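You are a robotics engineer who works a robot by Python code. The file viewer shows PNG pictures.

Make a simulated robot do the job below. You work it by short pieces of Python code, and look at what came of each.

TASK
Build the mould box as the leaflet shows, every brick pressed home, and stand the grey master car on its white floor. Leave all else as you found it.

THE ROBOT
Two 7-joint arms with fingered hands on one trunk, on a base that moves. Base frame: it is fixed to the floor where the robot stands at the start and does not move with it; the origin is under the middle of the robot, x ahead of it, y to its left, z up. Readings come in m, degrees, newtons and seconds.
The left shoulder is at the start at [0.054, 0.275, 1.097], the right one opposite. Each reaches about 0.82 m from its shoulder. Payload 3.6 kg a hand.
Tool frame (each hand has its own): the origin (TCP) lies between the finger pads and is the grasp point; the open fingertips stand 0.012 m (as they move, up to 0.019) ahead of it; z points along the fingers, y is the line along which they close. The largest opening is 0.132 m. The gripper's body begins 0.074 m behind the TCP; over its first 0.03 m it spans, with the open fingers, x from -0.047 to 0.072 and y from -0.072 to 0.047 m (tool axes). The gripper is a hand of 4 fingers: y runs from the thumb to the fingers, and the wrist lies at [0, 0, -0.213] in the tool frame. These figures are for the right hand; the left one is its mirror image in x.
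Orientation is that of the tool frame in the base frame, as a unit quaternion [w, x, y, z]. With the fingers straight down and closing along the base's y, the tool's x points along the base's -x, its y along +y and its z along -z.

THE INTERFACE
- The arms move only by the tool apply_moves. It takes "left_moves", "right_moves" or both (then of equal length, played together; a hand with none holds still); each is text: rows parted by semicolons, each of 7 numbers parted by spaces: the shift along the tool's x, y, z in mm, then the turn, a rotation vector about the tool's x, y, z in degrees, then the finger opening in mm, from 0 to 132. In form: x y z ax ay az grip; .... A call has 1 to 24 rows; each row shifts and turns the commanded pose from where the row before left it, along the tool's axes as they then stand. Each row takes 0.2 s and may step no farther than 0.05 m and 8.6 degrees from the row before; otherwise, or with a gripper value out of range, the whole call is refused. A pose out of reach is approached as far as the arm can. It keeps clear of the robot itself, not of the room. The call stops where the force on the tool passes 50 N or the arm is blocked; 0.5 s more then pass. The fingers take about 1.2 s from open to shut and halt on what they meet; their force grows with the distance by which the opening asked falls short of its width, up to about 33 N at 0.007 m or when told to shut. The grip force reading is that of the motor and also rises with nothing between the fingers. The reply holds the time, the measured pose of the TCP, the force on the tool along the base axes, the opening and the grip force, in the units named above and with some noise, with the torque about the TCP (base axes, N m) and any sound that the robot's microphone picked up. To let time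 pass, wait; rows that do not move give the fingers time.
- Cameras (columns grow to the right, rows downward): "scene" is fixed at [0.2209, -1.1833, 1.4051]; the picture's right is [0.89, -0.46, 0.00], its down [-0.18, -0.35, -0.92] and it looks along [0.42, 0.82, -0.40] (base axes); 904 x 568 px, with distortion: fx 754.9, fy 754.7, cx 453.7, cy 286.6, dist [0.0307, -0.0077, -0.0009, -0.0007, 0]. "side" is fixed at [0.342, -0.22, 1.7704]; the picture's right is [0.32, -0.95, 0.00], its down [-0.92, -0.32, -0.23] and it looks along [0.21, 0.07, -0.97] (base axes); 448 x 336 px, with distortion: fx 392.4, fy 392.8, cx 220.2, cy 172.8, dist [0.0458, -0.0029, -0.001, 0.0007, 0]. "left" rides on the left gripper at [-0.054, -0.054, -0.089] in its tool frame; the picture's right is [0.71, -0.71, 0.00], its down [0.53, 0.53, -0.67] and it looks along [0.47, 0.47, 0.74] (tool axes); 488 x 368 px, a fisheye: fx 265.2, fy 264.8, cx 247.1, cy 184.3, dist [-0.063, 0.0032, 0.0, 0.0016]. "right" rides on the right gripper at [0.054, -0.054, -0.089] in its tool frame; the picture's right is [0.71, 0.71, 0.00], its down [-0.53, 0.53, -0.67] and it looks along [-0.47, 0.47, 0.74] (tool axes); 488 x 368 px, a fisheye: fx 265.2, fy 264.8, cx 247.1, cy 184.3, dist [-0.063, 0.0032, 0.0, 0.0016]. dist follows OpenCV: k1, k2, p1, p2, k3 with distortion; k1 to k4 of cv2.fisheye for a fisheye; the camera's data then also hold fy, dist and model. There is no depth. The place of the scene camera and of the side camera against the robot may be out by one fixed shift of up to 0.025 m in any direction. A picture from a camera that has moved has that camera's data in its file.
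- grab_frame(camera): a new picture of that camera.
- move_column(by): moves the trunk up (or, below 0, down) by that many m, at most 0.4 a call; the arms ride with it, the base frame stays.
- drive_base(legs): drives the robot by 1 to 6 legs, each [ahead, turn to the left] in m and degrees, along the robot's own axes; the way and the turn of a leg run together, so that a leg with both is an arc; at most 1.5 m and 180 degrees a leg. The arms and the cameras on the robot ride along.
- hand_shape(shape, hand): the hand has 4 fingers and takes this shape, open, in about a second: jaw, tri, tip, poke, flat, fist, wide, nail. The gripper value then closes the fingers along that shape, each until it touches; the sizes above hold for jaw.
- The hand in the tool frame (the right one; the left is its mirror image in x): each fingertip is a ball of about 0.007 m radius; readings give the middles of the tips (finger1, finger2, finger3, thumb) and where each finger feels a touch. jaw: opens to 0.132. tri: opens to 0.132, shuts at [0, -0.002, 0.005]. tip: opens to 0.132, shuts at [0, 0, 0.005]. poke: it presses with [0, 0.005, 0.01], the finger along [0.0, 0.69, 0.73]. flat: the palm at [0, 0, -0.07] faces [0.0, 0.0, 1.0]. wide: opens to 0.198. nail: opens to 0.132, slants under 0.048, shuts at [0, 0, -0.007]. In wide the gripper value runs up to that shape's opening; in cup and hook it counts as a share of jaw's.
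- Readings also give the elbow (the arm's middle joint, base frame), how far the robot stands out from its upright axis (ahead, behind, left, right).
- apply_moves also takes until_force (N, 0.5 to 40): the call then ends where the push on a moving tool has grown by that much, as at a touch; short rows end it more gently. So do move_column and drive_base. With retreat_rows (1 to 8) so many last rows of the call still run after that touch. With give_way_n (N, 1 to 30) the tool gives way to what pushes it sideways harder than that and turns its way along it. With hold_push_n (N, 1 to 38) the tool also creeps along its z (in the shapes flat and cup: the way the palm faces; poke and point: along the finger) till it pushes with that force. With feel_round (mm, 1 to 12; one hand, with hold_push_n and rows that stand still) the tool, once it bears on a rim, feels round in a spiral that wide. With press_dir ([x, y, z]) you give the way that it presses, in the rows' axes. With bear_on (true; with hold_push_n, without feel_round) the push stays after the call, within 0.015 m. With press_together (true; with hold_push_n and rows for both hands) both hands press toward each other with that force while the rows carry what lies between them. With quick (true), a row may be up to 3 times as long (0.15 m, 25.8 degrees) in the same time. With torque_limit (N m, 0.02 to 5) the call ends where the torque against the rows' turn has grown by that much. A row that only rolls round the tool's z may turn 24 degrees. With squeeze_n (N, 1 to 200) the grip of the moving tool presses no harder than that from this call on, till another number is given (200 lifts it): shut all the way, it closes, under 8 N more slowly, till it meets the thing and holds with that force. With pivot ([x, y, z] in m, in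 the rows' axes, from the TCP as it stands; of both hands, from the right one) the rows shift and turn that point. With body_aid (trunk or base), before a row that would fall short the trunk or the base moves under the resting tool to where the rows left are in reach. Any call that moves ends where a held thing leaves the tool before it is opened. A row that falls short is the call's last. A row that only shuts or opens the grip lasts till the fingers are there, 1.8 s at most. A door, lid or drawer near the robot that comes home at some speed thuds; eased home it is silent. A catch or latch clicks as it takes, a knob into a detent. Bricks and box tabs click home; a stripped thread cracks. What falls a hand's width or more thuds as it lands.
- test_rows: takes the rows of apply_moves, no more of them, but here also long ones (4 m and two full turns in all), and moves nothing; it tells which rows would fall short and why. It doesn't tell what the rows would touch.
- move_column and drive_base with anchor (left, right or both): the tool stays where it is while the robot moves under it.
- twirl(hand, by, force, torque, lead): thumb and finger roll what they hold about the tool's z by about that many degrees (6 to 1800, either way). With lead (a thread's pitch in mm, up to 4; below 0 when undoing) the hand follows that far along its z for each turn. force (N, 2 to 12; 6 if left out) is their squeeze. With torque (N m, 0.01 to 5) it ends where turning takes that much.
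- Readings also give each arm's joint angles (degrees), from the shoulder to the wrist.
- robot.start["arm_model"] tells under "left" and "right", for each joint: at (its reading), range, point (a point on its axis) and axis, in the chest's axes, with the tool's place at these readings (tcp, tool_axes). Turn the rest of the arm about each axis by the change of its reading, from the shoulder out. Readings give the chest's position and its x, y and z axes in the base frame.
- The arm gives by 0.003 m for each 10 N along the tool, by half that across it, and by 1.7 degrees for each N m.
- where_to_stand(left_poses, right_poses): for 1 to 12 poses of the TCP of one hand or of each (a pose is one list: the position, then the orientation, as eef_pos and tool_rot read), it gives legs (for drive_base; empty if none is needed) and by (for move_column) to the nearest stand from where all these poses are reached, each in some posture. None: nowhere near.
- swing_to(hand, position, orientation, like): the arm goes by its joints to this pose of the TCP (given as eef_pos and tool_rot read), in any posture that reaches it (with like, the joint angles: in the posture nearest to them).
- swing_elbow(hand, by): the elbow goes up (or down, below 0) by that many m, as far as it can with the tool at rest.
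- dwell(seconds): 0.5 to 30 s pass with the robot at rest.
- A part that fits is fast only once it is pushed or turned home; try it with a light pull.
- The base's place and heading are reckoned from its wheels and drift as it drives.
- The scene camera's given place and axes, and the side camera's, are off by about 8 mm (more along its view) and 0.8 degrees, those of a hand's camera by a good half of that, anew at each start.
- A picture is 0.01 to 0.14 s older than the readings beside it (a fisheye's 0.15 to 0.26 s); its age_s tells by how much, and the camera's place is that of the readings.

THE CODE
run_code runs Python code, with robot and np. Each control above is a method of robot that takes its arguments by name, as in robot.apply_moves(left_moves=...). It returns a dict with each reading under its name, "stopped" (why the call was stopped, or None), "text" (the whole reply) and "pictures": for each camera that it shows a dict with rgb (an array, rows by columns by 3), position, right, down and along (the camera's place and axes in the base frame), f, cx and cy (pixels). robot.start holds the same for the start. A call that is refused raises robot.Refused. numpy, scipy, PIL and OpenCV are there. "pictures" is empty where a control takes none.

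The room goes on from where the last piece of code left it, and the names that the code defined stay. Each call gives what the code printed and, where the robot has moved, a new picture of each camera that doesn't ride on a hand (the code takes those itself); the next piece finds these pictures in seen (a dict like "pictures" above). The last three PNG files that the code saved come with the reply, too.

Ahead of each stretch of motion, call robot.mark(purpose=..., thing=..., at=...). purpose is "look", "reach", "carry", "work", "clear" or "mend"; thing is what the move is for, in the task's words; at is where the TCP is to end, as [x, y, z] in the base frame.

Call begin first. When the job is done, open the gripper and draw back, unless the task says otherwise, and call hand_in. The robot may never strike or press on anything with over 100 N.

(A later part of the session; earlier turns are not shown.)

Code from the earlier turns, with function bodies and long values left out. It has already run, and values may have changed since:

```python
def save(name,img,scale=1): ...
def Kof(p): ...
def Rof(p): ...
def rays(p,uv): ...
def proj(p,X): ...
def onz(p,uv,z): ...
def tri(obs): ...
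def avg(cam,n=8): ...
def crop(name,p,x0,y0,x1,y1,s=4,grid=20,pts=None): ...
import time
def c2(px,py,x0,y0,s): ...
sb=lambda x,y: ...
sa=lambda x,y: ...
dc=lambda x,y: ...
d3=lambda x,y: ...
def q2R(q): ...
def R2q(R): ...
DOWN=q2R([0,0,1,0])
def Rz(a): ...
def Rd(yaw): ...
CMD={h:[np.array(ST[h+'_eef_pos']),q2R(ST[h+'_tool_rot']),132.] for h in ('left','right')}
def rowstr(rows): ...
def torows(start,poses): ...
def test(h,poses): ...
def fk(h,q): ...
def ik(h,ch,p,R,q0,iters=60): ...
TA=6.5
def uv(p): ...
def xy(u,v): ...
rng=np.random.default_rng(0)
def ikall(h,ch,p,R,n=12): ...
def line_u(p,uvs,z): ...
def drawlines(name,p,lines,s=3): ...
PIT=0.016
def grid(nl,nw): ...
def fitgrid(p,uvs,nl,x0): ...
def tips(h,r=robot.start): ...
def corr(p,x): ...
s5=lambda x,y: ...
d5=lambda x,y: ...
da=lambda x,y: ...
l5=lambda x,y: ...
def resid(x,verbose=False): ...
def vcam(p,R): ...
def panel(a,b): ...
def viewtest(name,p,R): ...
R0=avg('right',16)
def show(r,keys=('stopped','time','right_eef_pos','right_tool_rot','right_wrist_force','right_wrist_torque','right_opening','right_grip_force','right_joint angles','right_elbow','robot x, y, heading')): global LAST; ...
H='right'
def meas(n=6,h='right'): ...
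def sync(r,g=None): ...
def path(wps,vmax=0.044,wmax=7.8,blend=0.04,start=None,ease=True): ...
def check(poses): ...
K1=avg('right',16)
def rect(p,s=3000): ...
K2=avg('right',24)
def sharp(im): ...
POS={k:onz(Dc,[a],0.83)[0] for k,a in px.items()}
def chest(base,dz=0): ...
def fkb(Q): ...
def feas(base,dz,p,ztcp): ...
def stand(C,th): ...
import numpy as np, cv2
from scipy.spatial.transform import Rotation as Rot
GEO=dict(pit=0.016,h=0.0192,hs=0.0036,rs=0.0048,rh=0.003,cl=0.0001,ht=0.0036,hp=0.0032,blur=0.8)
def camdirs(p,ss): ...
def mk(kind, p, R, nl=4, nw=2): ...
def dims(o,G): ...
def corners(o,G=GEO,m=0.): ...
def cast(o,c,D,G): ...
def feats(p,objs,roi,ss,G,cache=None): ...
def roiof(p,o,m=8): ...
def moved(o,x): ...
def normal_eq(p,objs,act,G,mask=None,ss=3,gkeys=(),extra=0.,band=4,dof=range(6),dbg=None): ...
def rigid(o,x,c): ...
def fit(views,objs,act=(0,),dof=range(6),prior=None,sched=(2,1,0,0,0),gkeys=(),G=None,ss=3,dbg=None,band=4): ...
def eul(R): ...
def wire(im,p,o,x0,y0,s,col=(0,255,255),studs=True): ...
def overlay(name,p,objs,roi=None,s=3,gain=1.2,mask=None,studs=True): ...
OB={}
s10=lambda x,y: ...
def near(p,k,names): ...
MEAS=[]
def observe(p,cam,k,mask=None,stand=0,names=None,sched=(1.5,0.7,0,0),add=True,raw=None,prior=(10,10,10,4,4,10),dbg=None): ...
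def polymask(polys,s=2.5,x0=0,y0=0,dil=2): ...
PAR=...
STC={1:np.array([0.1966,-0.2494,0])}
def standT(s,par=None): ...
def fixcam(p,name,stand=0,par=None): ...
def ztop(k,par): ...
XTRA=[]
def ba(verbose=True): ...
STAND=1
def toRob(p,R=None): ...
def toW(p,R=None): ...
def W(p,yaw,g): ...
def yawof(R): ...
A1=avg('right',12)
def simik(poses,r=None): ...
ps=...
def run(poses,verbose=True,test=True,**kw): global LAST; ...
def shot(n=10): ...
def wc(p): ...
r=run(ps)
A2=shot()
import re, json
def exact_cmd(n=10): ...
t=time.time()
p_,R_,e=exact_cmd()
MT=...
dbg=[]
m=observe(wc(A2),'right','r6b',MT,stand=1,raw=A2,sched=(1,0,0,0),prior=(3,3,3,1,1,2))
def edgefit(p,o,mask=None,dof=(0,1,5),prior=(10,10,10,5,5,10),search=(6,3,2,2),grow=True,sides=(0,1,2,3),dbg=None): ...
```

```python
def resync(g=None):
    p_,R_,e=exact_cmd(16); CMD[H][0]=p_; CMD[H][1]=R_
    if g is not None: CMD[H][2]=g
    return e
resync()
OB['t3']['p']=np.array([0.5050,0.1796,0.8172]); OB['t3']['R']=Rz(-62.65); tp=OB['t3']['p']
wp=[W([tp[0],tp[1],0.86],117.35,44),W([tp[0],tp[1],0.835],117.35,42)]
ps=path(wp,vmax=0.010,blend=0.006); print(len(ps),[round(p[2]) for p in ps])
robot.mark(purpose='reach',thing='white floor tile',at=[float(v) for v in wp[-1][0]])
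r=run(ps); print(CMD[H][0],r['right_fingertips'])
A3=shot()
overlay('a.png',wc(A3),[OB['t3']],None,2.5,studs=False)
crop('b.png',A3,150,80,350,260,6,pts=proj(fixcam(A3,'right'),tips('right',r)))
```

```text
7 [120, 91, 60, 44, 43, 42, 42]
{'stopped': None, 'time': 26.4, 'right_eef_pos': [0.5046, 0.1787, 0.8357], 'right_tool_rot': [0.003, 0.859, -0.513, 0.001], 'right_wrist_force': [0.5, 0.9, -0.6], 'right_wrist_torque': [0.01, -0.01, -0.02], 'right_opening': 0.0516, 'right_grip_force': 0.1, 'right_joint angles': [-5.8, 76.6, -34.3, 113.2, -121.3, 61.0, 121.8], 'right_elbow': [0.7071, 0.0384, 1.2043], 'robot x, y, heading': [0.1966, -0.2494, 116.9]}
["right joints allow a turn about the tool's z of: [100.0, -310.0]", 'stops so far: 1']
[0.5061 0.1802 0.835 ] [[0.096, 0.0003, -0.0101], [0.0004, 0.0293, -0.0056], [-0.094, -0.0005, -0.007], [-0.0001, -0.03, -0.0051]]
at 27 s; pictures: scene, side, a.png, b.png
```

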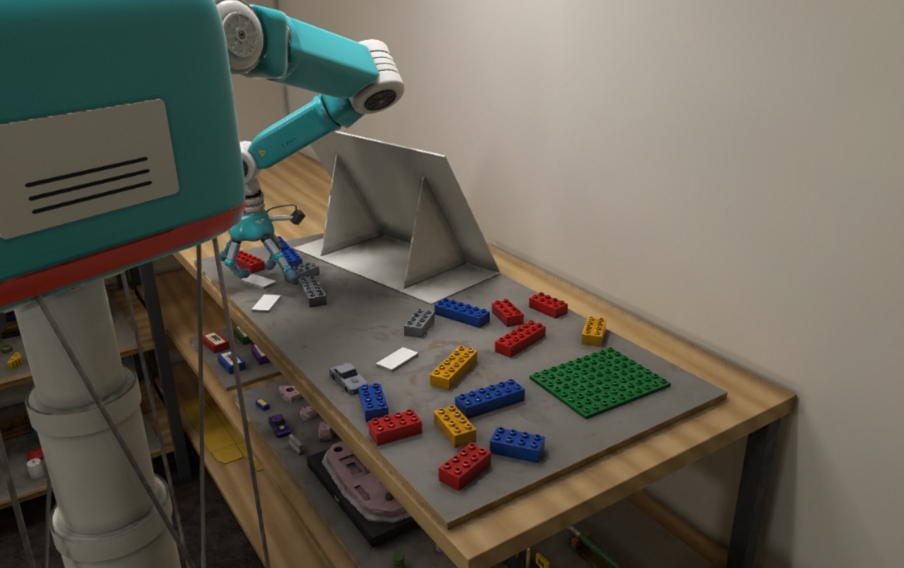

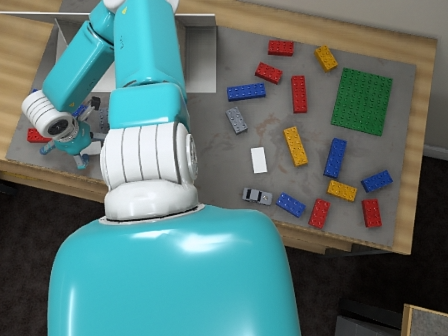

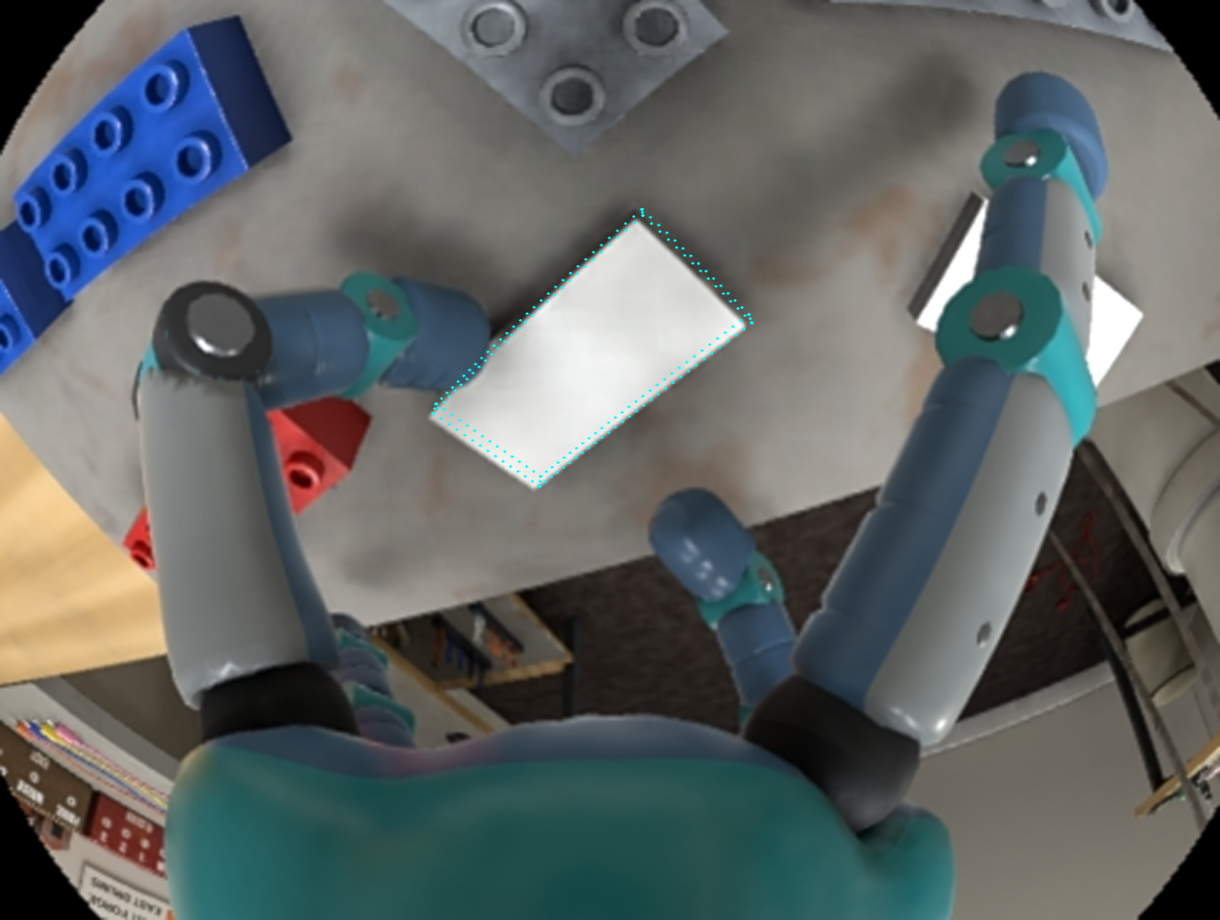

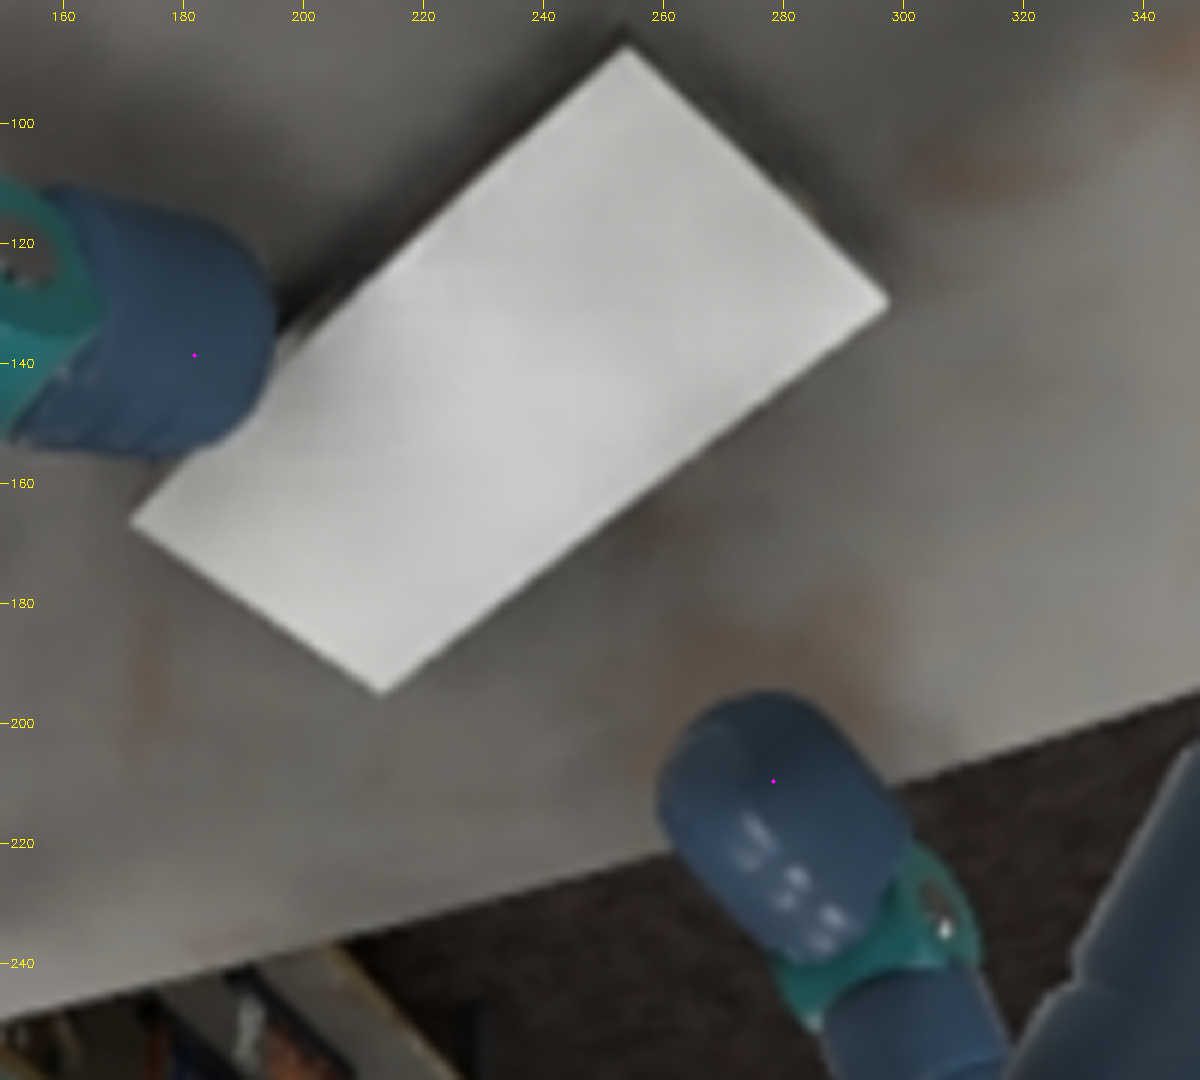

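```python
CAMP=np.array([0.054,-0.054,-0.089]); CAMR=np.array([[0.70711,-0.5260,-0.4726],[0.70711,0.5260,0.4726],[0,-0.6684,0.7438]]); CAMR=Rot.from_matrix(CAMR).as_matrix()
def toolof(p):
    R=Rot.from_matrix(Rof(p)@CAMR.T); return p['position']-R.apply(CAMP),R
for A in (A2,A3):
    p_,R_=toolof(A); print(p_,eul(R_*DOWN.inv()),'| read',A['tcp'],eul(A['R']*DOWN.inv()),'| cmd',A['cmd'][0],eul(A['cmd'][1]*DOWN.inv()))
print(toolof(R0)[0],robot.start['right_eef_pos'],toolof(K1)[0],toolof(K2)[0],toolof(A1)[0])
SIDE=[[(990,110),(1010,72),(1060,68),(1100,115),(1110,190),(1100,290),(1100,420),(1040,570),(945,745),(920,790),(740,730),(790,650),(935,370),(932,310),(980,260),(978,160)],[(165,920),(170,780),(200,740),(420,735),(600,712),(750,730),(950,820),(960,920)],[(335,610),(385,640),(425,745),(335,745)]]
MN=polymask(SIDE+[[(135,385),(160,300),(205,278),(260,292),(340,285),(365,268),(440,278),(490,310),(492,360),(460,395),(275,412),(335,610),(360,745),(190,745),(160,600)],[(645,520),(675,485),(725,490),(785,570),(805,650),(740,730),(700,620)]])
def edge_obs(A,k,mask):
    p=wc(A); o,inf=edgefit(p,OB[k],mask,dof=range(6),prior=(10,10,3,1,1,10),grow=False)
    # information matrix from the outline points
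    a,b,_=dims(o,GEO); L=[];N=[]
    for (c0,c1,nn) in (((a,-b),(a,b),(1,0)),((a,b),(-a,b),(0,1)),((-a,b),(-a,-b),(-1,0)),((-a,-b),(a,-b),(0,-1))):
        for t in (0.1,0.5,0.9): L.append([*(np.array(c0)*(1-t)+np.array(c1)*t),0]); N.append([*nn,0])
    L=np.array(L);N=np.array(N,float); X=o['R'].apply(L)+o['p']; q=proj(p,X); tq=proj(p,X+o['R'].apply(np.cross(N,[0,0,1.]))*1e-4)-q; nq=np.c_[-tq[:,1],tq[:,0]]; nq/=np.linalg.norm(nq,axis=1,keepdims=True)
    J=np.array([np.sum((proj(p,(lambda o2:o2['R'].apply(L)+o2['p'])(moved(o,np.eye(6)[j]*.01)))-q)*nq,1)/.01 for j in range(6)]).T
    MEAS.append(dict(k=k,cam='right',stand=A['stand'],used={a:p[a] for a in ('position','right','down','along')},raw={a:A[a] for a in ('position','right','down','along')},o=o,H=J.T@J/0.25**2))
    return o,inf
print(edge_obs(A2,'t3',MT)); print(edge_obs(A3,'t3',MN))
for k in ('b4d','g4b'):
    m=observe(wc(A3),'right',k,MN,stand=1,raw=A3,sched=(2,1,0,0),prior=(4,4,4,1,1,3)); print(k,np.round(m['tot'],1),np.round(m['last'],2),m['err'])
# finger 2's ball as seen in this picture
def tipcon(tip,uvp,s=0.7):
    base=dict(R0); base['position']=CAMP.copy(); base['right'],base['down'],base['along']=CAMR.T
    return lambda par:(proj(corr(base,par['right']),tip)[0]-uvp)/s
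XTRA.append(tipcon(A3['tips'][1],np.array(c2(770,795,150,80,6)),1.0))
ba()
print(OB['t3']['p'],eul(OB['t3']['R']))
```

```text
[0.5018 0.1754 0.8855] [  0.2338  -0.2601 119.4786] | read [0.5021 0.1746 0.8852] [  0.2144  -0.1402 119.4869] | cmd [0.5032 0.1769 0.885 ] [  0.       0.     119.3165]
[0.5053 0.181  0.8352] [  0.1893   0.1964 118.2458] | read [0.5046 0.1787 0.8357] [  0.2363   0.2745 118.3088] | cmd [0.5061 0.1802 0.835 ] [  0.       0.     118.1591]
[ 0.426  -0.4185  0.9453] [0.4256, -0.4184, 0.947] [0.8217 0.2462 1.104 ] [0.8833 0.0886 1.078 ] [0.7809 0.1169 1.1292]
({'kind': 'tile', 'p': array([0.5054, 0.1794, 0.8183]), 'R': Rotation.from_matrix(array([[ 0.4596,  0.8881, -0.0034],
                            [-0.8881,  0.4596, -0.0007],
                            [ 0.001 ,  0.0033,  1.    ]])), 'nl': 4, 'nw': 2}, {'tot': array([ 0.4463, -0.1632,  1.1053,  0.0383, -0.1938,  0.0134,  0.    ]), 'n': [29, 61, 29, 61], 'rms': 0.04853300102784291, 'sd': array([0.1554, 0.0734, 0.4232, 0.2995, 0.5731, 0.1383])})
({'kind': 'tile', 'p': array([0.505 , 0.1809, 0.818 ]), 'R': Rotation.from_matrix(array([[ 0.4601,  0.8879, -0.0024],
                            [-0.8879,  0.4601, -0.0002],
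                            [ 0.0009,  0.0023,  1.    ]])), 'nl': 4, 'nw': 2}, {'tot': array([-0.0305,  1.2581,  0.8171,  0.0127, -0.14  ,  0.0432,  0.    ]), 'n': [29, 41, 29, 61], 'rms': 0.05130699263638394, 'sd': array([0.1524, 0.0562, 0.2761, 0.1818, 0.379 , 0.1304])})
b4d [-0.4  1.7  0.6  0.2  0.2 -0.1] [-0.02 -0.08  0.15 -0.07  0.01  0.01] [13.5]
g4b [-0.1  0.6 -4.   0.1  0.2 -2. ] [ 0.02  0.01 -0.64  0.03  0.05 -0.48] [20.7]
scene [-0.08  1.34  2.62 -0.56 -0.11  0.65] +- [5.41 5.35 5.35 0.02 0.11 0.05]
side [ 2.53  0.83  1.15  0.19 -0.07 -0.23] +- [5.35 5.41 5.34 0.09 0.06 0.11]
right [ 5.2   2.69 -4.18 -0.07  0.59  0.02] +- [0.5  0.43 0.85 0.06 0.08 0.1 ]
left [-2.2  -3.19  4.98 -0.13 -0.18  0.16] +- [0.89 0.83 1.07 0.2  0.18 0.18]
sh [  3.79  -3.05 -13.64] +- [5.4  5.36 5.37]
z [810.04   6.17   5.39] +- [0.71 0.16 0.23]
st1 [-7.26  1.42 -0.74] +- [1.43 1.14 0.12]
rms 1.3648004379824292 [('plate', 'scene', 6.7), ('r4c', 'right', 9.4), ('g4b', 'right', 11.5)]
views [[ 0.35 -0.05  0.1  -0.01  0.08 -0.2 ]
 [-0.03 -0.26 -0.09  0.03 -0.01  0.01]
 [-0.14  0.07 -0.9  -0.02 -0.01 -0.  ]
 [-0.25 -0.1   0.38 -0.   -0.02 -0.01]
 [-0.09  0.46 -0.02 -0.09 -0.04  0.17]
 [ 0.62 -0.3  -0.05  0.13  0.06  0.03]]
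[0.5052 0.179  0.8162] [  0.       0.     -62.5872]
at 27 s; pictures: none, as the robot has not moved
```

```python
def intool(A,o):
    """pose of o (fitted in picture A, world) in the tool frame"""
    p=wc(A); base=dict(A); base['position']=CAMP.copy(); base['right'],base['down'],base['along']=CAMR.T; b=corr(base,PAR['right'])
    T_=Rof(b)@Rof(p).T
    return T_@(o['p']-p['position'])+b['position'], Rot.from_matrix(T_)*o['R']
o,inf=edgefit(wc(A3),OB['t3'],MN,dof=(0,1,2,5),grow=False); pt,Rt=intool(A3,o); print(pt,eul(Rt))
p0,Rc0,_=CMD[H]; tgt=p0+Rc0.apply(pt); print(tgt); tgt[2]=0.8165
ps=path([(tgt,Rc0,42)],vmax=0.008,blend=0.004); print(len(ps))
r=run(ps,until_force=4)
def still(n,g): return [(CMD[H][0].copy(),CMD[H][1],g)]*n
if not r['short']:
    r=run(still(4,42),hold_push_n=3,test=False); print(r['text'])
```

```text
[-0.0007 -0.002   0.0183] [-179.8111   -0.1968    0.1026]
[0.5075 0.1818 0.8167]
4
{'stopped': None, 'time': 28.0, 'right_eef_pos': [0.5089, 0.1822, 0.8158], 'right_tool_rot': [0.002, 0.859, -0.513, 0.001], 'right_wrist_force': [-1.4, 0.2, -0.3], 'right_wrist_torque': [-0.01, 0.01, 0.0], 'right_opening': 0.0415, 'right_grip_force': 0.0, 'right_joint angles': [-5.2, 73.9, -35.6, 109.7, -122.7, 60.1, 120.1], 'right_elbow': [0.7004, 0.0352, 1.1902], 'robot x, y, heading': [0.1966, -0.2494, 116.9]}
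["right joints allow a turn about the tool's z of: [100.0, -310.0]", 'stops so far: 1']
{'stopped': None, 'time': 29.3, 'right_eef_pos': [0.5078, 0.181, 0.8124], 'right_tool_rot': [0.003, 0.859, -0.513, 0.001], 'right_wrist_force': [-0.3, -0.2, 0.7], 'right_wrist_torque': [0.03, 0.0, 0.0], 'right_opening': 0.0415, 'right_grip_force': 0.0, 'right_joint angles': [-5.1, 73.3, -35.9, 109.1, -123.1, 59.9, 120.0], 'right_elbow': [0.7012, 0.0349, 1.1843], 'robot x, y, heading': [0.1966, -0.2494, 116.9]}
["right joints allow a turn about the tool's z of: [100.0, -310.0]", 'stops so far: 1']
time: 29.3
left_eef_pos: [0.0405, 0.1399, 1.2321]
left_tool_rot: [0.001, 0.852, -0.524, 0.0]
left_wrist_force: [0.3, 0.9, 0.8]
left_mean force: [0.12, 0.0, -0.11]
left_wrist_torque: [0.01, 0.01, 0.03]
left_opening: 0.1318
left_grip_force: 0.1
left_shape: jaw
left_fingertips: [[-0.0726, -0.0001, 0.0047], [0.0002, 0.0725, 0.0049], [0.073, -0.0001, 0.0048], [0.0006, -0.0722, 0.0054]]
left_joint angles: [105.8, 20.7, -69.5, 77.1, -75.1, 97.0, -10.2]
left_elbow: [-0.1685, -0.056, 1.4046]
right_eef_pos: [0.5078, 0.181, 0.8124]
right_tool_rot: [0.003, 0.859, -0.513, 0.001]
right_wrist_force: [-0.3, -0.2, 0.7]
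right_mean force: [-0.07, 0.15, -0.05]
right_wrist_torque: [0.03, 0.0, 0.0]
right_opening: 0.0415
right_grip_force: 0.0
right_shape: nail
right_fingertips: [[0.096, 0.0003, -0.0101], [-0.0002, 0.0281, -0.0075], [-0.0941, -0.0007, -0.0068], [-0.0004, -0.0276, -0.0073]]
right_joint angles: [-5.1, 73.3, -35.9, 109.1, -123.1, 59.9, 120.0]
right_elbow: [0.7012, 0.0349, 1.1843]
right joints allow a turn about the tool's z of: [100.0, -310.0]
trunk travel left (down, up): [-0.568, 0.108]
robot x, y, heading: [0.1966, -0.2494, 116.9]
stands out: [0.498, 0.26, 0.343, 0.649]
chest position: [0.1974, -0.2471, 1.2907]
chest axes: [[-0.4515, 0.8923, -0.0035], [-0.8923, -0.4515, 0.0001], [-0.0015, 0.0032, 1.0]]
stops so far: 1
at 29 s; pictures: scene, side
```

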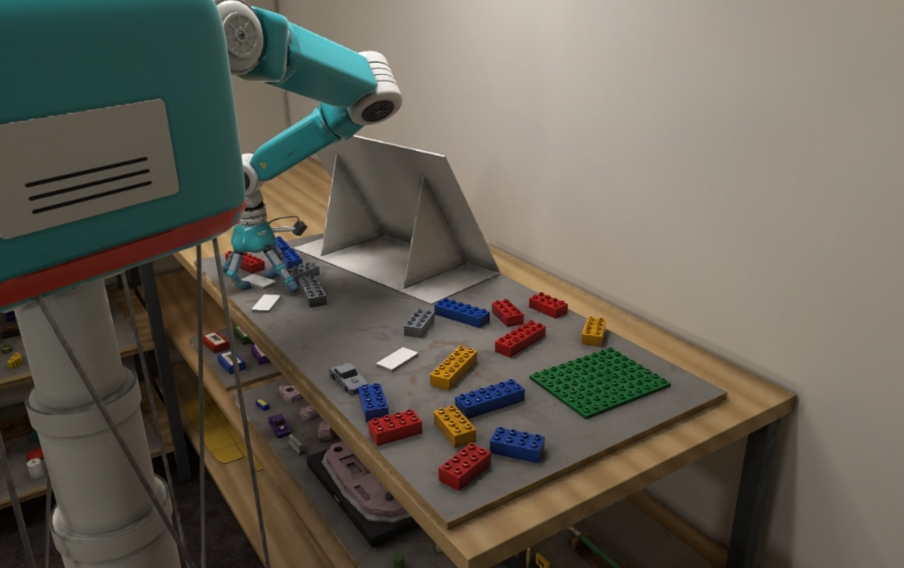

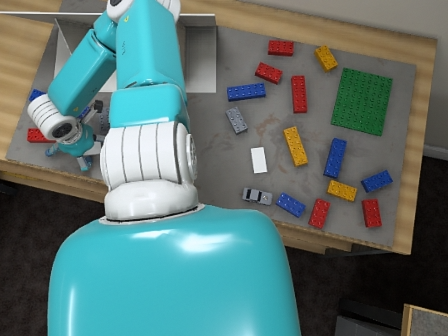

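```python
resync(); print(CMD[H][0])
r=run(still(7,42),hold_push_n=3,test=False); print(r.get('right_mean force'),[l for l in r['text'].split('\n') if 'touch' in l])
resync(); print(CMD[H][0])
r=run(still(3,0),hold_push_n=3,squeeze_n=6,test=False); print(r['right_fingertips'],[l for l in r['text'].split('\n') if 'touch' in l])
resync(); print(CMD[H][0])
A4=shot()
crop('a.png',A4,100,60,400,300,4,pts=proj(fixcam(A4,'right'),tips('right',r)))
```

```text
[0.5072 0.1817 0.8118]
{'stopped': None, 'time': 30.9, 'right_eef_pos': [0.5078, 0.1813, 0.812], 'right_tool_rot': [0.002, 0.859, -0.513, 0.001], 'right_wrist_force': [0.0, 0.4, 2.8], 'right_wrist_torque': [-0.01, 0.02, 0.01], 'right_opening': 0.0417, 'right_grip_force': 0.0, 'right_joint angles': [-5.1, 73.2, -35.9, 109.0, -123.3, 59.9, 119.9], 'right_elbow': [0.6989, 0.0352, 1.1818], 'robot x, y, heading': [0.1966, -0.2494, 116.9]}
["right joints allow a turn about the tool's z of: [100.0, -310.0]", 'stops so far: 1']
[0.05, -0.18, 2.31] ['right_touch: [-, [-0.0013, 0.0244, 0.0002], -, [0.0004, -0.0256, 0.0002]]']
[0.5073 0.182  0.8097]
{'stopped': None, 'time': 32.0, 'right_eef_pos': [0.5064, 0.1836, 0.8113], 'right_tool_rot': [0.001, 0.858, -0.513, 0.0], 'right_wrist_force': [-1.3, -0.2, 3.5], 'right_wrist_torque': [0.13, 0.06, 0.0], 'right_opening': 0.0302, 'right_grip_force': 5.9, 'right_joint angles': [-5.0, 73.0, -35.9, 108.8, -123.4, 59.8, 119.9], 'right_elbow': [0.7001, 0.033, 1.1845], 'robot x, y, heading': [0.1966, -0.2494, 116.9]}
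["right joints allow a turn about the tool's z of: [100.0, -310.0]", 'stops so far: 1']
[[0.0942, -0.0002, -0.0067], [-0.0008, 0.0197, -0.0082], [-0.0933, 0.0006, -0.0055], [-0.0002, -0.0221, -0.008]] ['right_touch: [[0.0942, -0.0004, -0.0007], [0.0001, 0.0152, -0.007], [-0.0935, -0.0004, -0.0007], [-0.0004, -0.017, -0.0068]]']
[0.5073 0.1817 0.8104]
at 32 s; pictures: scene, side, a.png
```

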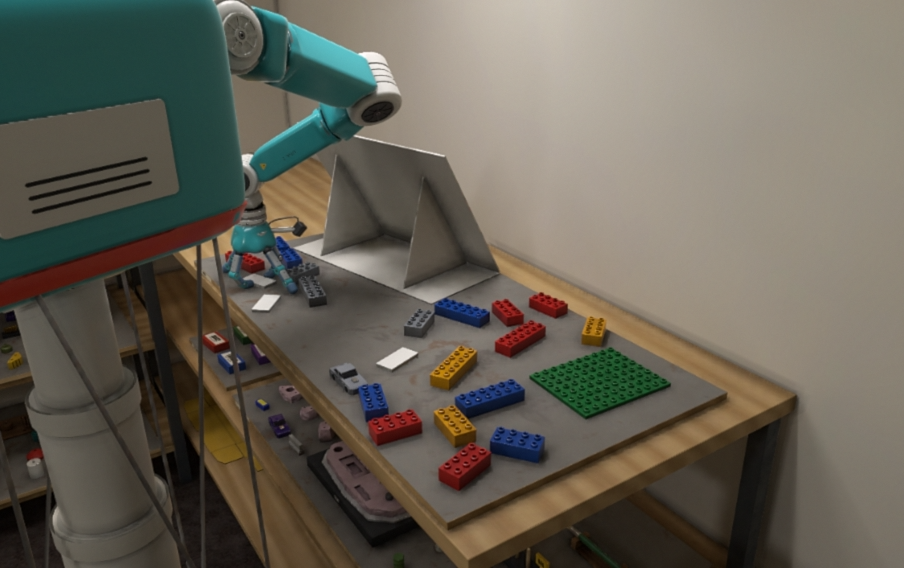

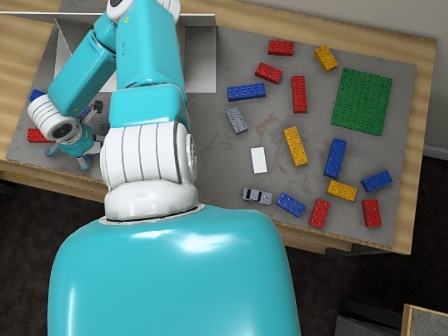

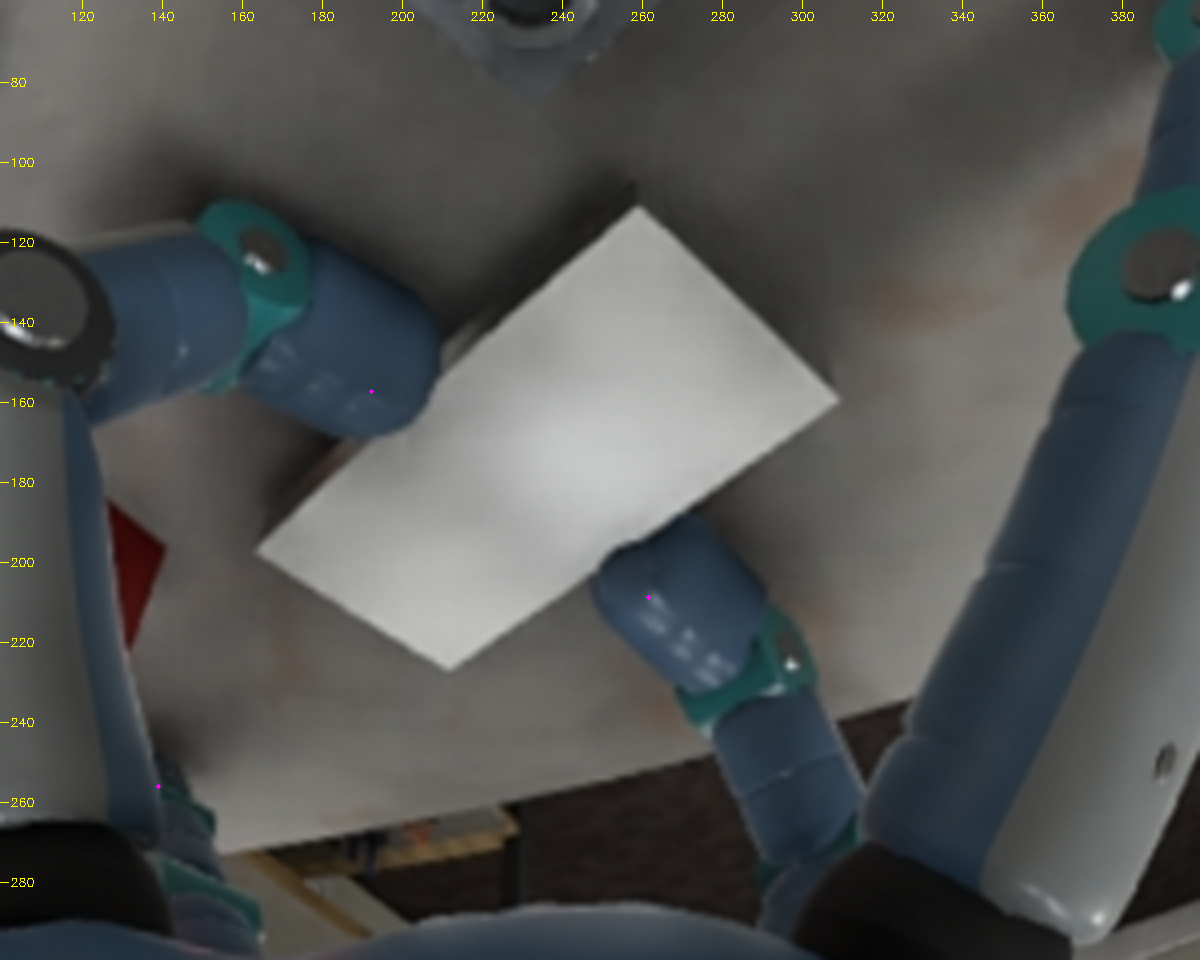

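```python
p0,Rc0,_=CMD[H]
robot.mark(purpose='carry',thing='white floor tile',at=[0.85,-0.43,0.83])
ps=[(p0+[0,0,z],Rc0,0) for z in (0.006,0.014,0.022,0.036,0.056,0.076,0.088)]
r=run(ps); print([l for l in r['text'].split('\n') if 'touch' in l])
if r['right_opening']>0.025:
    r=robot.drive_base(legs=[[0,-17]]); show(r); resync()
A5=shot(); crop('a.png',A5,0,0,488,368,2,grid=0)
L2=avg('left',4); crop('b.png',L2,200,0,488,200,4,grid=0)
```

```text
{'stopped': None, 'time': 33.9, 'right_eef_pos': [0.5073, 0.181, 0.8991], 'right_tool_rot': [0.002, 0.859, -0.512, 0.001], 'right_wrist_force': [1.3, -0.2, -0.6], 'right_wrist_torque': [0.01, -0.01, 0.0], 'right_opening': 0.0261, 'right_grip_force': 6.2, 'right_joint angles': [-8.5, 86.6, -27.4, 121.6, -113.3, 62.2, 124.0], 'right_elbow': [0.7163, 0.0426, 1.2611], 'robot x, y, heading': [0.1966, -0.2494, 116.9]}
["right joints allow a turn about the tool's z of: [90.0, -300.0]", 'stops so far: 1']
['right_touch: [-, [0.0002, 0.0151, 0.0], -, [-0.0002, -0.0156, -0.001]]']
{'stopped': None, 'time': 35.9, 'right_eef_pos': [0.6078, 0.0695, 0.899], 'right_tool_rot': [0.002, 0.773, -0.635, 0.0], 'right_wrist_force': [0.2, -0.8, -0.1], 'right_wrist_torque': [-0.04, 0.01, -0.01], 'right_opening': 0.0261, 'right_grip_force': 6.9, 'right_joint angles': [-8.5, 86.6, -27.4, 121.5, -113.2, 62.2, 123.9], 'right_elbow': [0.7664, -0.1233, 1.2572], 'robot x, y, heading': [0.1887, -0.2517, 99.5]}
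['stops so far: 1']
at 36 s; pictures: scene, side, a.png, b.png
```

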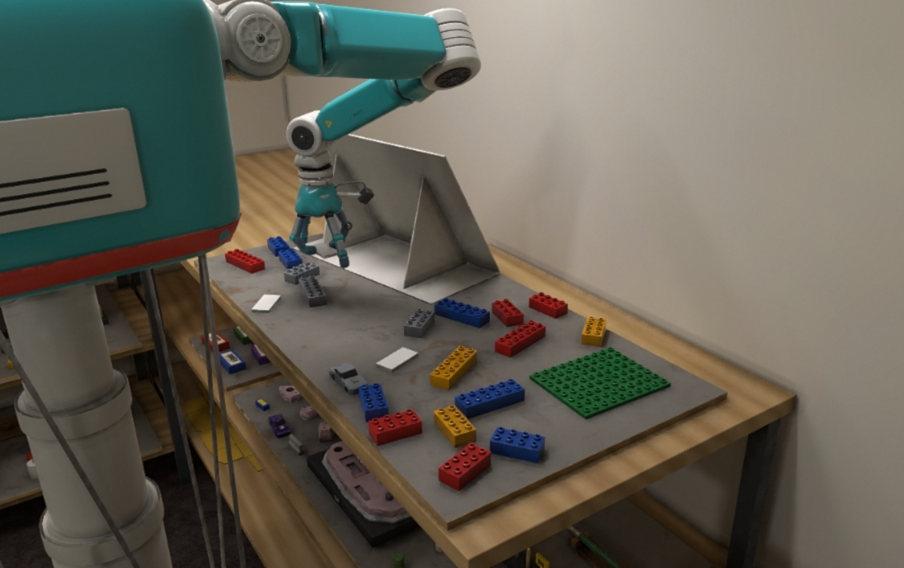

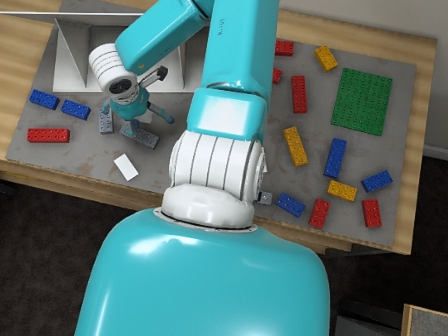

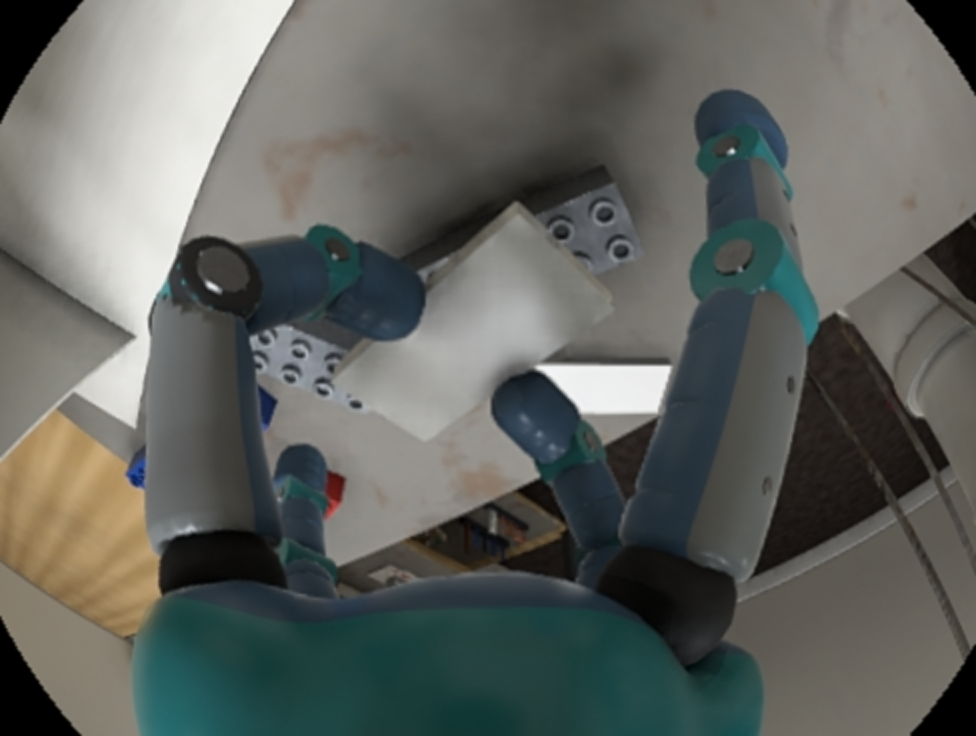

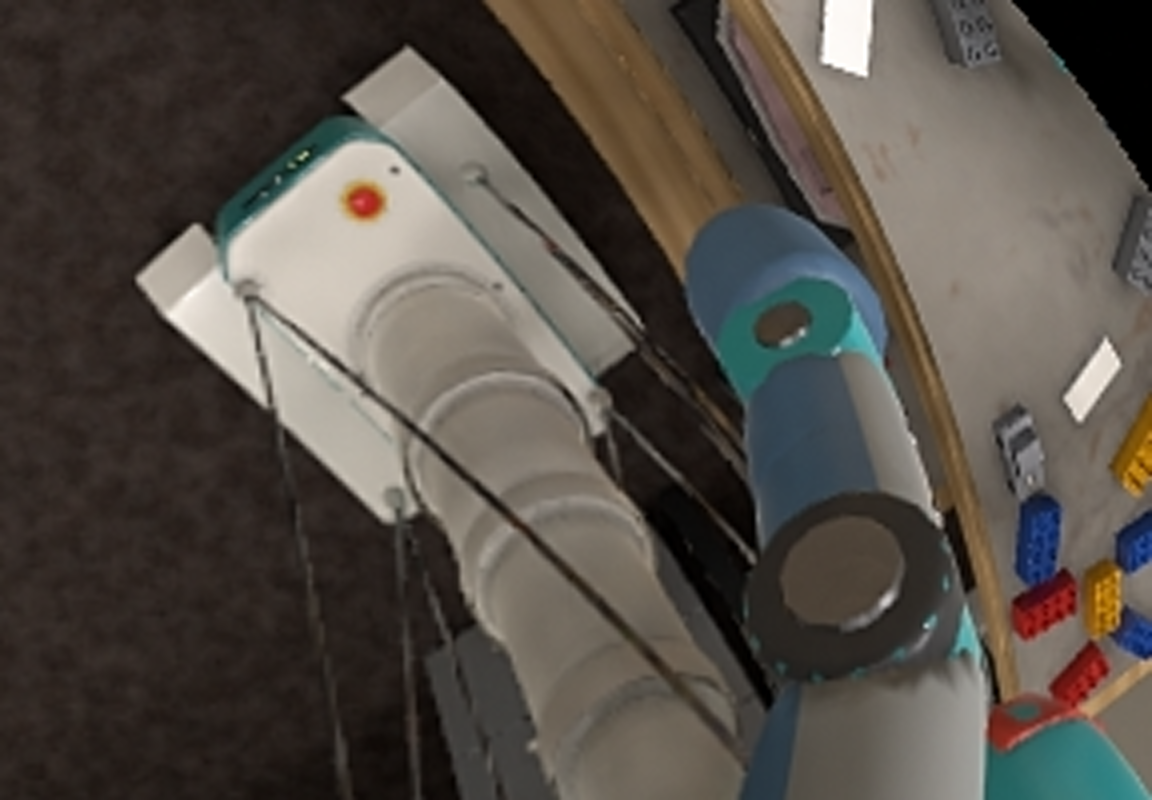

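```python
print(LAST['text'])
fr=[robot.grab_frame(camera='right')['pictures']['right'] for _ in range(3)]; print([f['age_s'] for f in fr])
A5=shot(); crop('a.png',A5,100,60,400,300,4,pts=proj(fixcam(A5,'right'),tips('right',LAST)))
```

```text
time: 35.9
left_eef_pos: [0.1501, 0.1678, 1.2327]
left_tool_rot: [0.001, 0.765, -0.644, 0.0]
left_wrist_force: [-0.1, -0.3, 0.5]
left_wrist_torque: [0.01, 0.03, 0.02]
left_opening: 0.1318
left_grip_force: 0.0
left_shape: jaw
left_fingertips: [[-0.0726, -0.0001, 0.0047], [0.0002, 0.0725, 0.0049], [0.073, -0.0001, 0.0048], [0.0006, -0.0722, 0.0054]]
left_joint angles: [105.8, 20.6, -69.5, 77.0, -75.1, 97.0, -10.2]
left_elbow: [-0.1075, 0.0451, 1.4063]
right_eef_pos: [0.6078, 0.0695, 0.899]
right_tool_rot: [0.002, 0.773, -0.635, 0.0]
right_wrist_force: [0.2, -0.8, -0.1]
right_wrist_torque: [-0.04, 0.01, -0.01]
right_opening: 0.0261
right_grip_force: 6.9
right_shape: nail
right_fingertips: [[0.0759, 0.0007, 0.0041], [0.0005, 0.0189, -0.0069], [-0.0762, -0.0008, 0.004], [-0.0005, -0.0207, -0.007]]
right_touch: [-, [-0.0002, 0.0154, -0.0009], -, [0.0008, -0.0161, -0.0011]]
right_joint angles: [-8.5, 86.6, -27.4, 121.5, -113.2, 62.2, 123.9]
right_elbow: [0.7664, -0.1233, 1.2572]
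trunk travel left (down, up): [-0.568, 0.107]
robot x, y, heading: [0.1887, -0.2517, 99.5]
stands out: [0.498, 0.256, 0.343, 0.661]
chest position: [0.1844, -0.2482, 1.2911]
chest axes: [[-0.1697, 0.9855, -0.0032], [-0.9855, -0.1697, 0.0001], [-0.0004, 0.0032, 1.0]]
stops so far: 1
[0.215, 0.215, 0.215]
at 36 s; pictures: a.png
```

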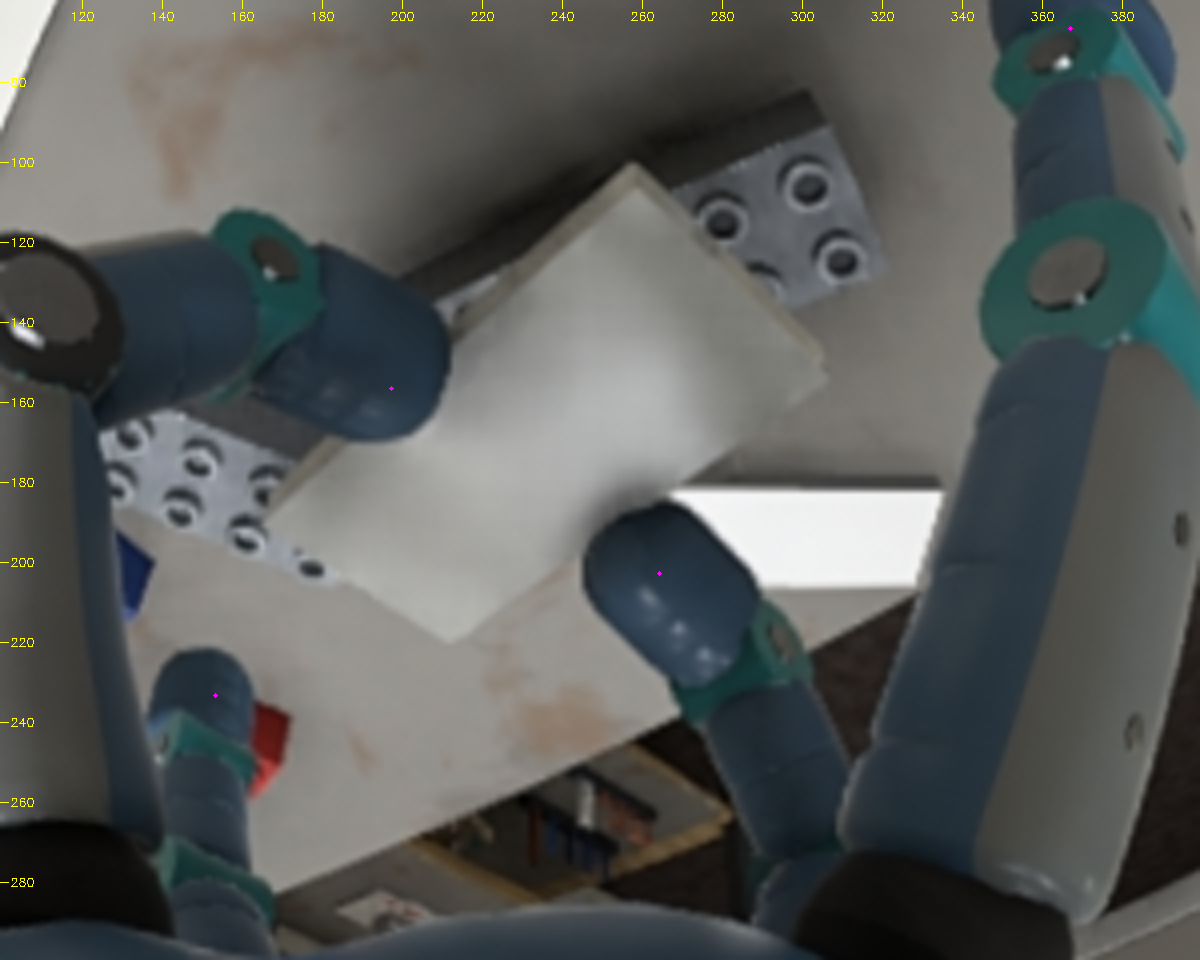

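```python
Cw=uv(toW([0.1842,-0.225,0])); print(Cw, 'heading now',99.5+PAR['st1'][2]-TA)
def stand(C,th): 
    o=np.array(C)-0.027*np.array([np.cos(np.radians(th)),np.sin(np.radians(th))]); return [*xy(*o),th+TA]
for k in OB:
    if k!='plate': POS[k]=OB[k]['p']
names=[k for k in POS if k!='t3']
print(' '*16+' '.join('%6s'%k for k in names))
for th in (66,70,74,78,82):
    for dz in (0.16,0.22,0.28):
        print('%4d %5.2f     '%(th,dz),' '.join('%6s'%feas(stand(Cw,th),dz,POS[k],0.828) for k in names))
```

```text
[ 0.1508 -0.242 ] heading now 92.25688508438078
                   r4a    r4b    r6a    r4c    r4d    r6b    b6a    b6b    b4a    b4b    b4c    b4d    y4a    y4b     y6    g4a    g4b     g6    car     t1     t2   P_fr   P_fl   P_nr   P_nl    P_r
  66  0.16       64/67  56/54  44/44     /8  18/24  22/18  43/43  20/19     /4  25/31     --  41/25  51/63  12/18  17/16  29/28  67/22    48/     --   10/7    43/  49/58  46/56    /33    /36  43/49
  66  0.22       62/58  63/61  51/49  12/16  28/19     --  52/51  28/26   9/11  34/25     --     --  59/57  21/22  26/24  38/36  60/25  58/19   11/9  20/17    55/  55/58  57/58  21/39  24/39  55/51
  66  0.28       44/44  68/52  62/48  24/10  37/12     --  61/58  40/22  22/14  45/20     --     --  45/47  31/17  35/33  48/43  50/24  65/15  22/16  31/29   58/7  44/45  54/53  28/38  35/38  55/52
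  70  0.16       61/64  51/52  39/41     /9  21/25  39/23  41/41  20/26     /4  28/29     --  50/31  50/59  12/18  16/18  26/26  66/22    43/     --   8/10    40/  47/57  45/55  37/31    /30  44/53
  70  0.22       61/61  59/53  50/45  12/15  29/15     --  50/48  29/24   8/12  35/20     --  32/25  57/60  22/19  24/21  34/35  67/24  54/19    9/9  19/19    49/  55/53  55/56  49/37   6/34  51/48
  70  0.28       50/50  68/56  59/44    24/  39/13     --  60/52  39/22  22/11  46/22     --     --  50/50  33/14  35/31  47/42  52/27  65/20  22/14  30/31   58/4  42/44  50/53  53/38  26/37  54/49
  74  0.16       52/60  45/49  11/34   4/12  22/19  48/24  38/39  21/27     /5  30/26     --  60/28  46/59  15/22  16/17  24/24  63/10    39/     --   7/11    36/  50/49  43/52  42/30   5/32  46/43
  74  0.22       61/58  57/47  40/42  14/14  30/11  31/23  46/47  28/25  10/10  38/19     --  45/30  57/57  23/20  23/24  33/32  70/24  49/28    9/7  17/18  45/10  53/50  55/53  48/35  20/34  51/47
  74  0.28       52/51  65/48  57/43   26/4  42/11     --  56/51  40/22   21/8  44/16     --  19/20  51/51  35/11  34/26  44/41  62/26  60/24   20/7  28/29  57/10  42/44  51/51  47/37  32/35  47/49
  78  0.16       46/60  40/44    /39   6/14  26/15  59/25  36/36  22/29     /6  34/23  19/20  65/35  46/57  17/22  15/19  22/22  58/12   36/4     --    6/9    32/  48/49  45/53  43/31  40/33  42/45
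  78  0.22       59/59  52/48  17/39  16/11   34/8  46/27  44/44  29/23   9/11  38/16     --  56/36  55/56  25/16  23/23  31/31  66/20  46/25    9/8  17/17  40/16  48/47  51/52  42/36  46/33  46/46
  78  0.28       56/54  62/50  35/38    26/  42/10  15/19  54/46  40/18   22/4  35/20     --  36/32  48/50   36/8  34/21  40/39  67/32  57/27  21/13  28/25  52/13  38/43  52/50  48/34  46/32  44/47
  82  0.16       44/54  38/41    /30   8/13  30/11  66/29  34/34  23/29     /8  29/17  37/35  70/40  47/53  18/22  15/22  19/19  53/13   31/9     --   6/11    28/  43/42  48/42  41/32  41/32  41/38
  82  0.22       57/55  50/45   8/34   17/6   34/8  53/30  42/41  33/20    9/9  36/16     --  61/36  55/54  28/13  25/21  29/29  62/35  42/34    7/9  15/17  38/13  41/37  47/47  38/33  43/33  42/42
  82  0.28       53/52  59/47  26/39    30/   35/8  37/28  54/43  41/16    23/  34/18     --  45/36  48/49   37/8  34/19  39/36  70/24  52/31   20/8  27/21  49/18  34/37  47/47  44/33  48/29  45/43
at 36 s; pictures: none, as the robot has not moved
```

```python
r=robot.drive_base(legs=[[0,-18]]); show(r); resync()
STAND=2; STC[2]=np.r_[r['robot x, y, heading'][:2],0]; PAR['st2']=PAR['st1'].copy()
def plate_pt(X,Y,z=0,pl=None):
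    pl=pl or OB['plate']; return pl['R'].apply([(X-5)*PIT,(Y-4)*PIT,z])+pl['p']
py=eul(OB['plate']['R'])[2]; print(OB['plate']['p'],py,CMD[H][0],yawof(CMD[H][1]))
for X in (3,5,7):
    t_=plate_pt(X,4,0.04)
    ps=path([W([0.78,-0.30,0.895],py+90,0),W(t_,py+90,0)]); print(X,t_,len(ps),check(ps))
for q,e,pts in simik(ps): print(np.round(q),round(e,4),pts[3])
A6=shot(); overlay('a.png',wc(A6),[o for k,o in OB.items() if k!='t3'],None,2.5,studs=False)
```

```text
{'stopped': None, 'time': 37.6, 'right_eef_pos': [0.6735, -0.0776, 0.8985], 'right_tool_rot': [-0.002, -0.665, 0.747, 0.001], 'right_wrist_force': [-0.3, 0.7, 0.1], 'right_wrist_torque': [-0.01, -0.02, -0.01], 'right_opening': 0.0261, 'right_grip_force': 6.2, 'right_joint angles': [-8.6, 86.6, -27.4, 121.5, -113.3, 62.1, 123.8], 'right_elbow': [0.7649, -0.3101, 1.2575], 'robot x, y, heading': [0.1719, -0.2508, 81.8]}
['stops so far: 1']
[ 0.8516 -0.4323  0.8154] 3.8398059276221463 [ 0.6726 -0.0774  0.8978] 83.33245448458969
3 [ 0.8197 -0.4344  0.8554] 11 every row is in reach
5 [ 0.8516 -0.4323  0.8554] 11 every row is in reach
7 [ 0.8835 -0.4302  0.8554] 12 every row is in reach
[ -11.   88.  -27.  122. -113.   60.  123.] 0.0001 [ 0.7637 -0.3147  1.2659]
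[ -19.   94.  -25.  122. -112.   51.  120.] 0.0 [ 0.7634 -0.323   1.2986]
[ -29.  102.  -25.  122. -110.   39.  117.] 0.0001 [ 0.7601 -0.3201  1.3395]
[ -37.  110.  -27.  120. -110.   26.  115.] 0.0001 [ 0.7547 -0.3044  1.3732]
[ -43.  115.  -31.  118. -110.   14.  112.] 0.0001 [ 0.7503 -0.2904  1.3905]
[ -49.  117.  -34.  115. -107.    5.  106.] 0.0002 [ 0.7484 -0.2831  1.396 ]
[ -63.  118.  -27.  109. -125.   -4.  122.] 0.0002 [ 0.7494 -0.2783  1.3909]
[ -63.  112.  -29.  102. -155.   -8.  146.] 0.0002 [ 0.7523 -0.3061  1.379 ]
[ -34.  108.  -60.   95. -161.  -13.  148.] 0.0003 [ 0.7552 -0.3251  1.3619]
[ -31.  103.  -66.   86. -161.  -19.  146.] 0.0002 [ 0.7569 -0.3384  1.3411]
[ -29.   99.  -70.   77. -161.  -25.  145.] 0.0001 [ 0.7572 -0.3484  1.3211]
[ -28.   98.  -71.   74. -161.  -26.  144.] 0.0002 [ 0.757  -0.3517  1.3138]
at 38 s; pictures: scene, side, a.png
```

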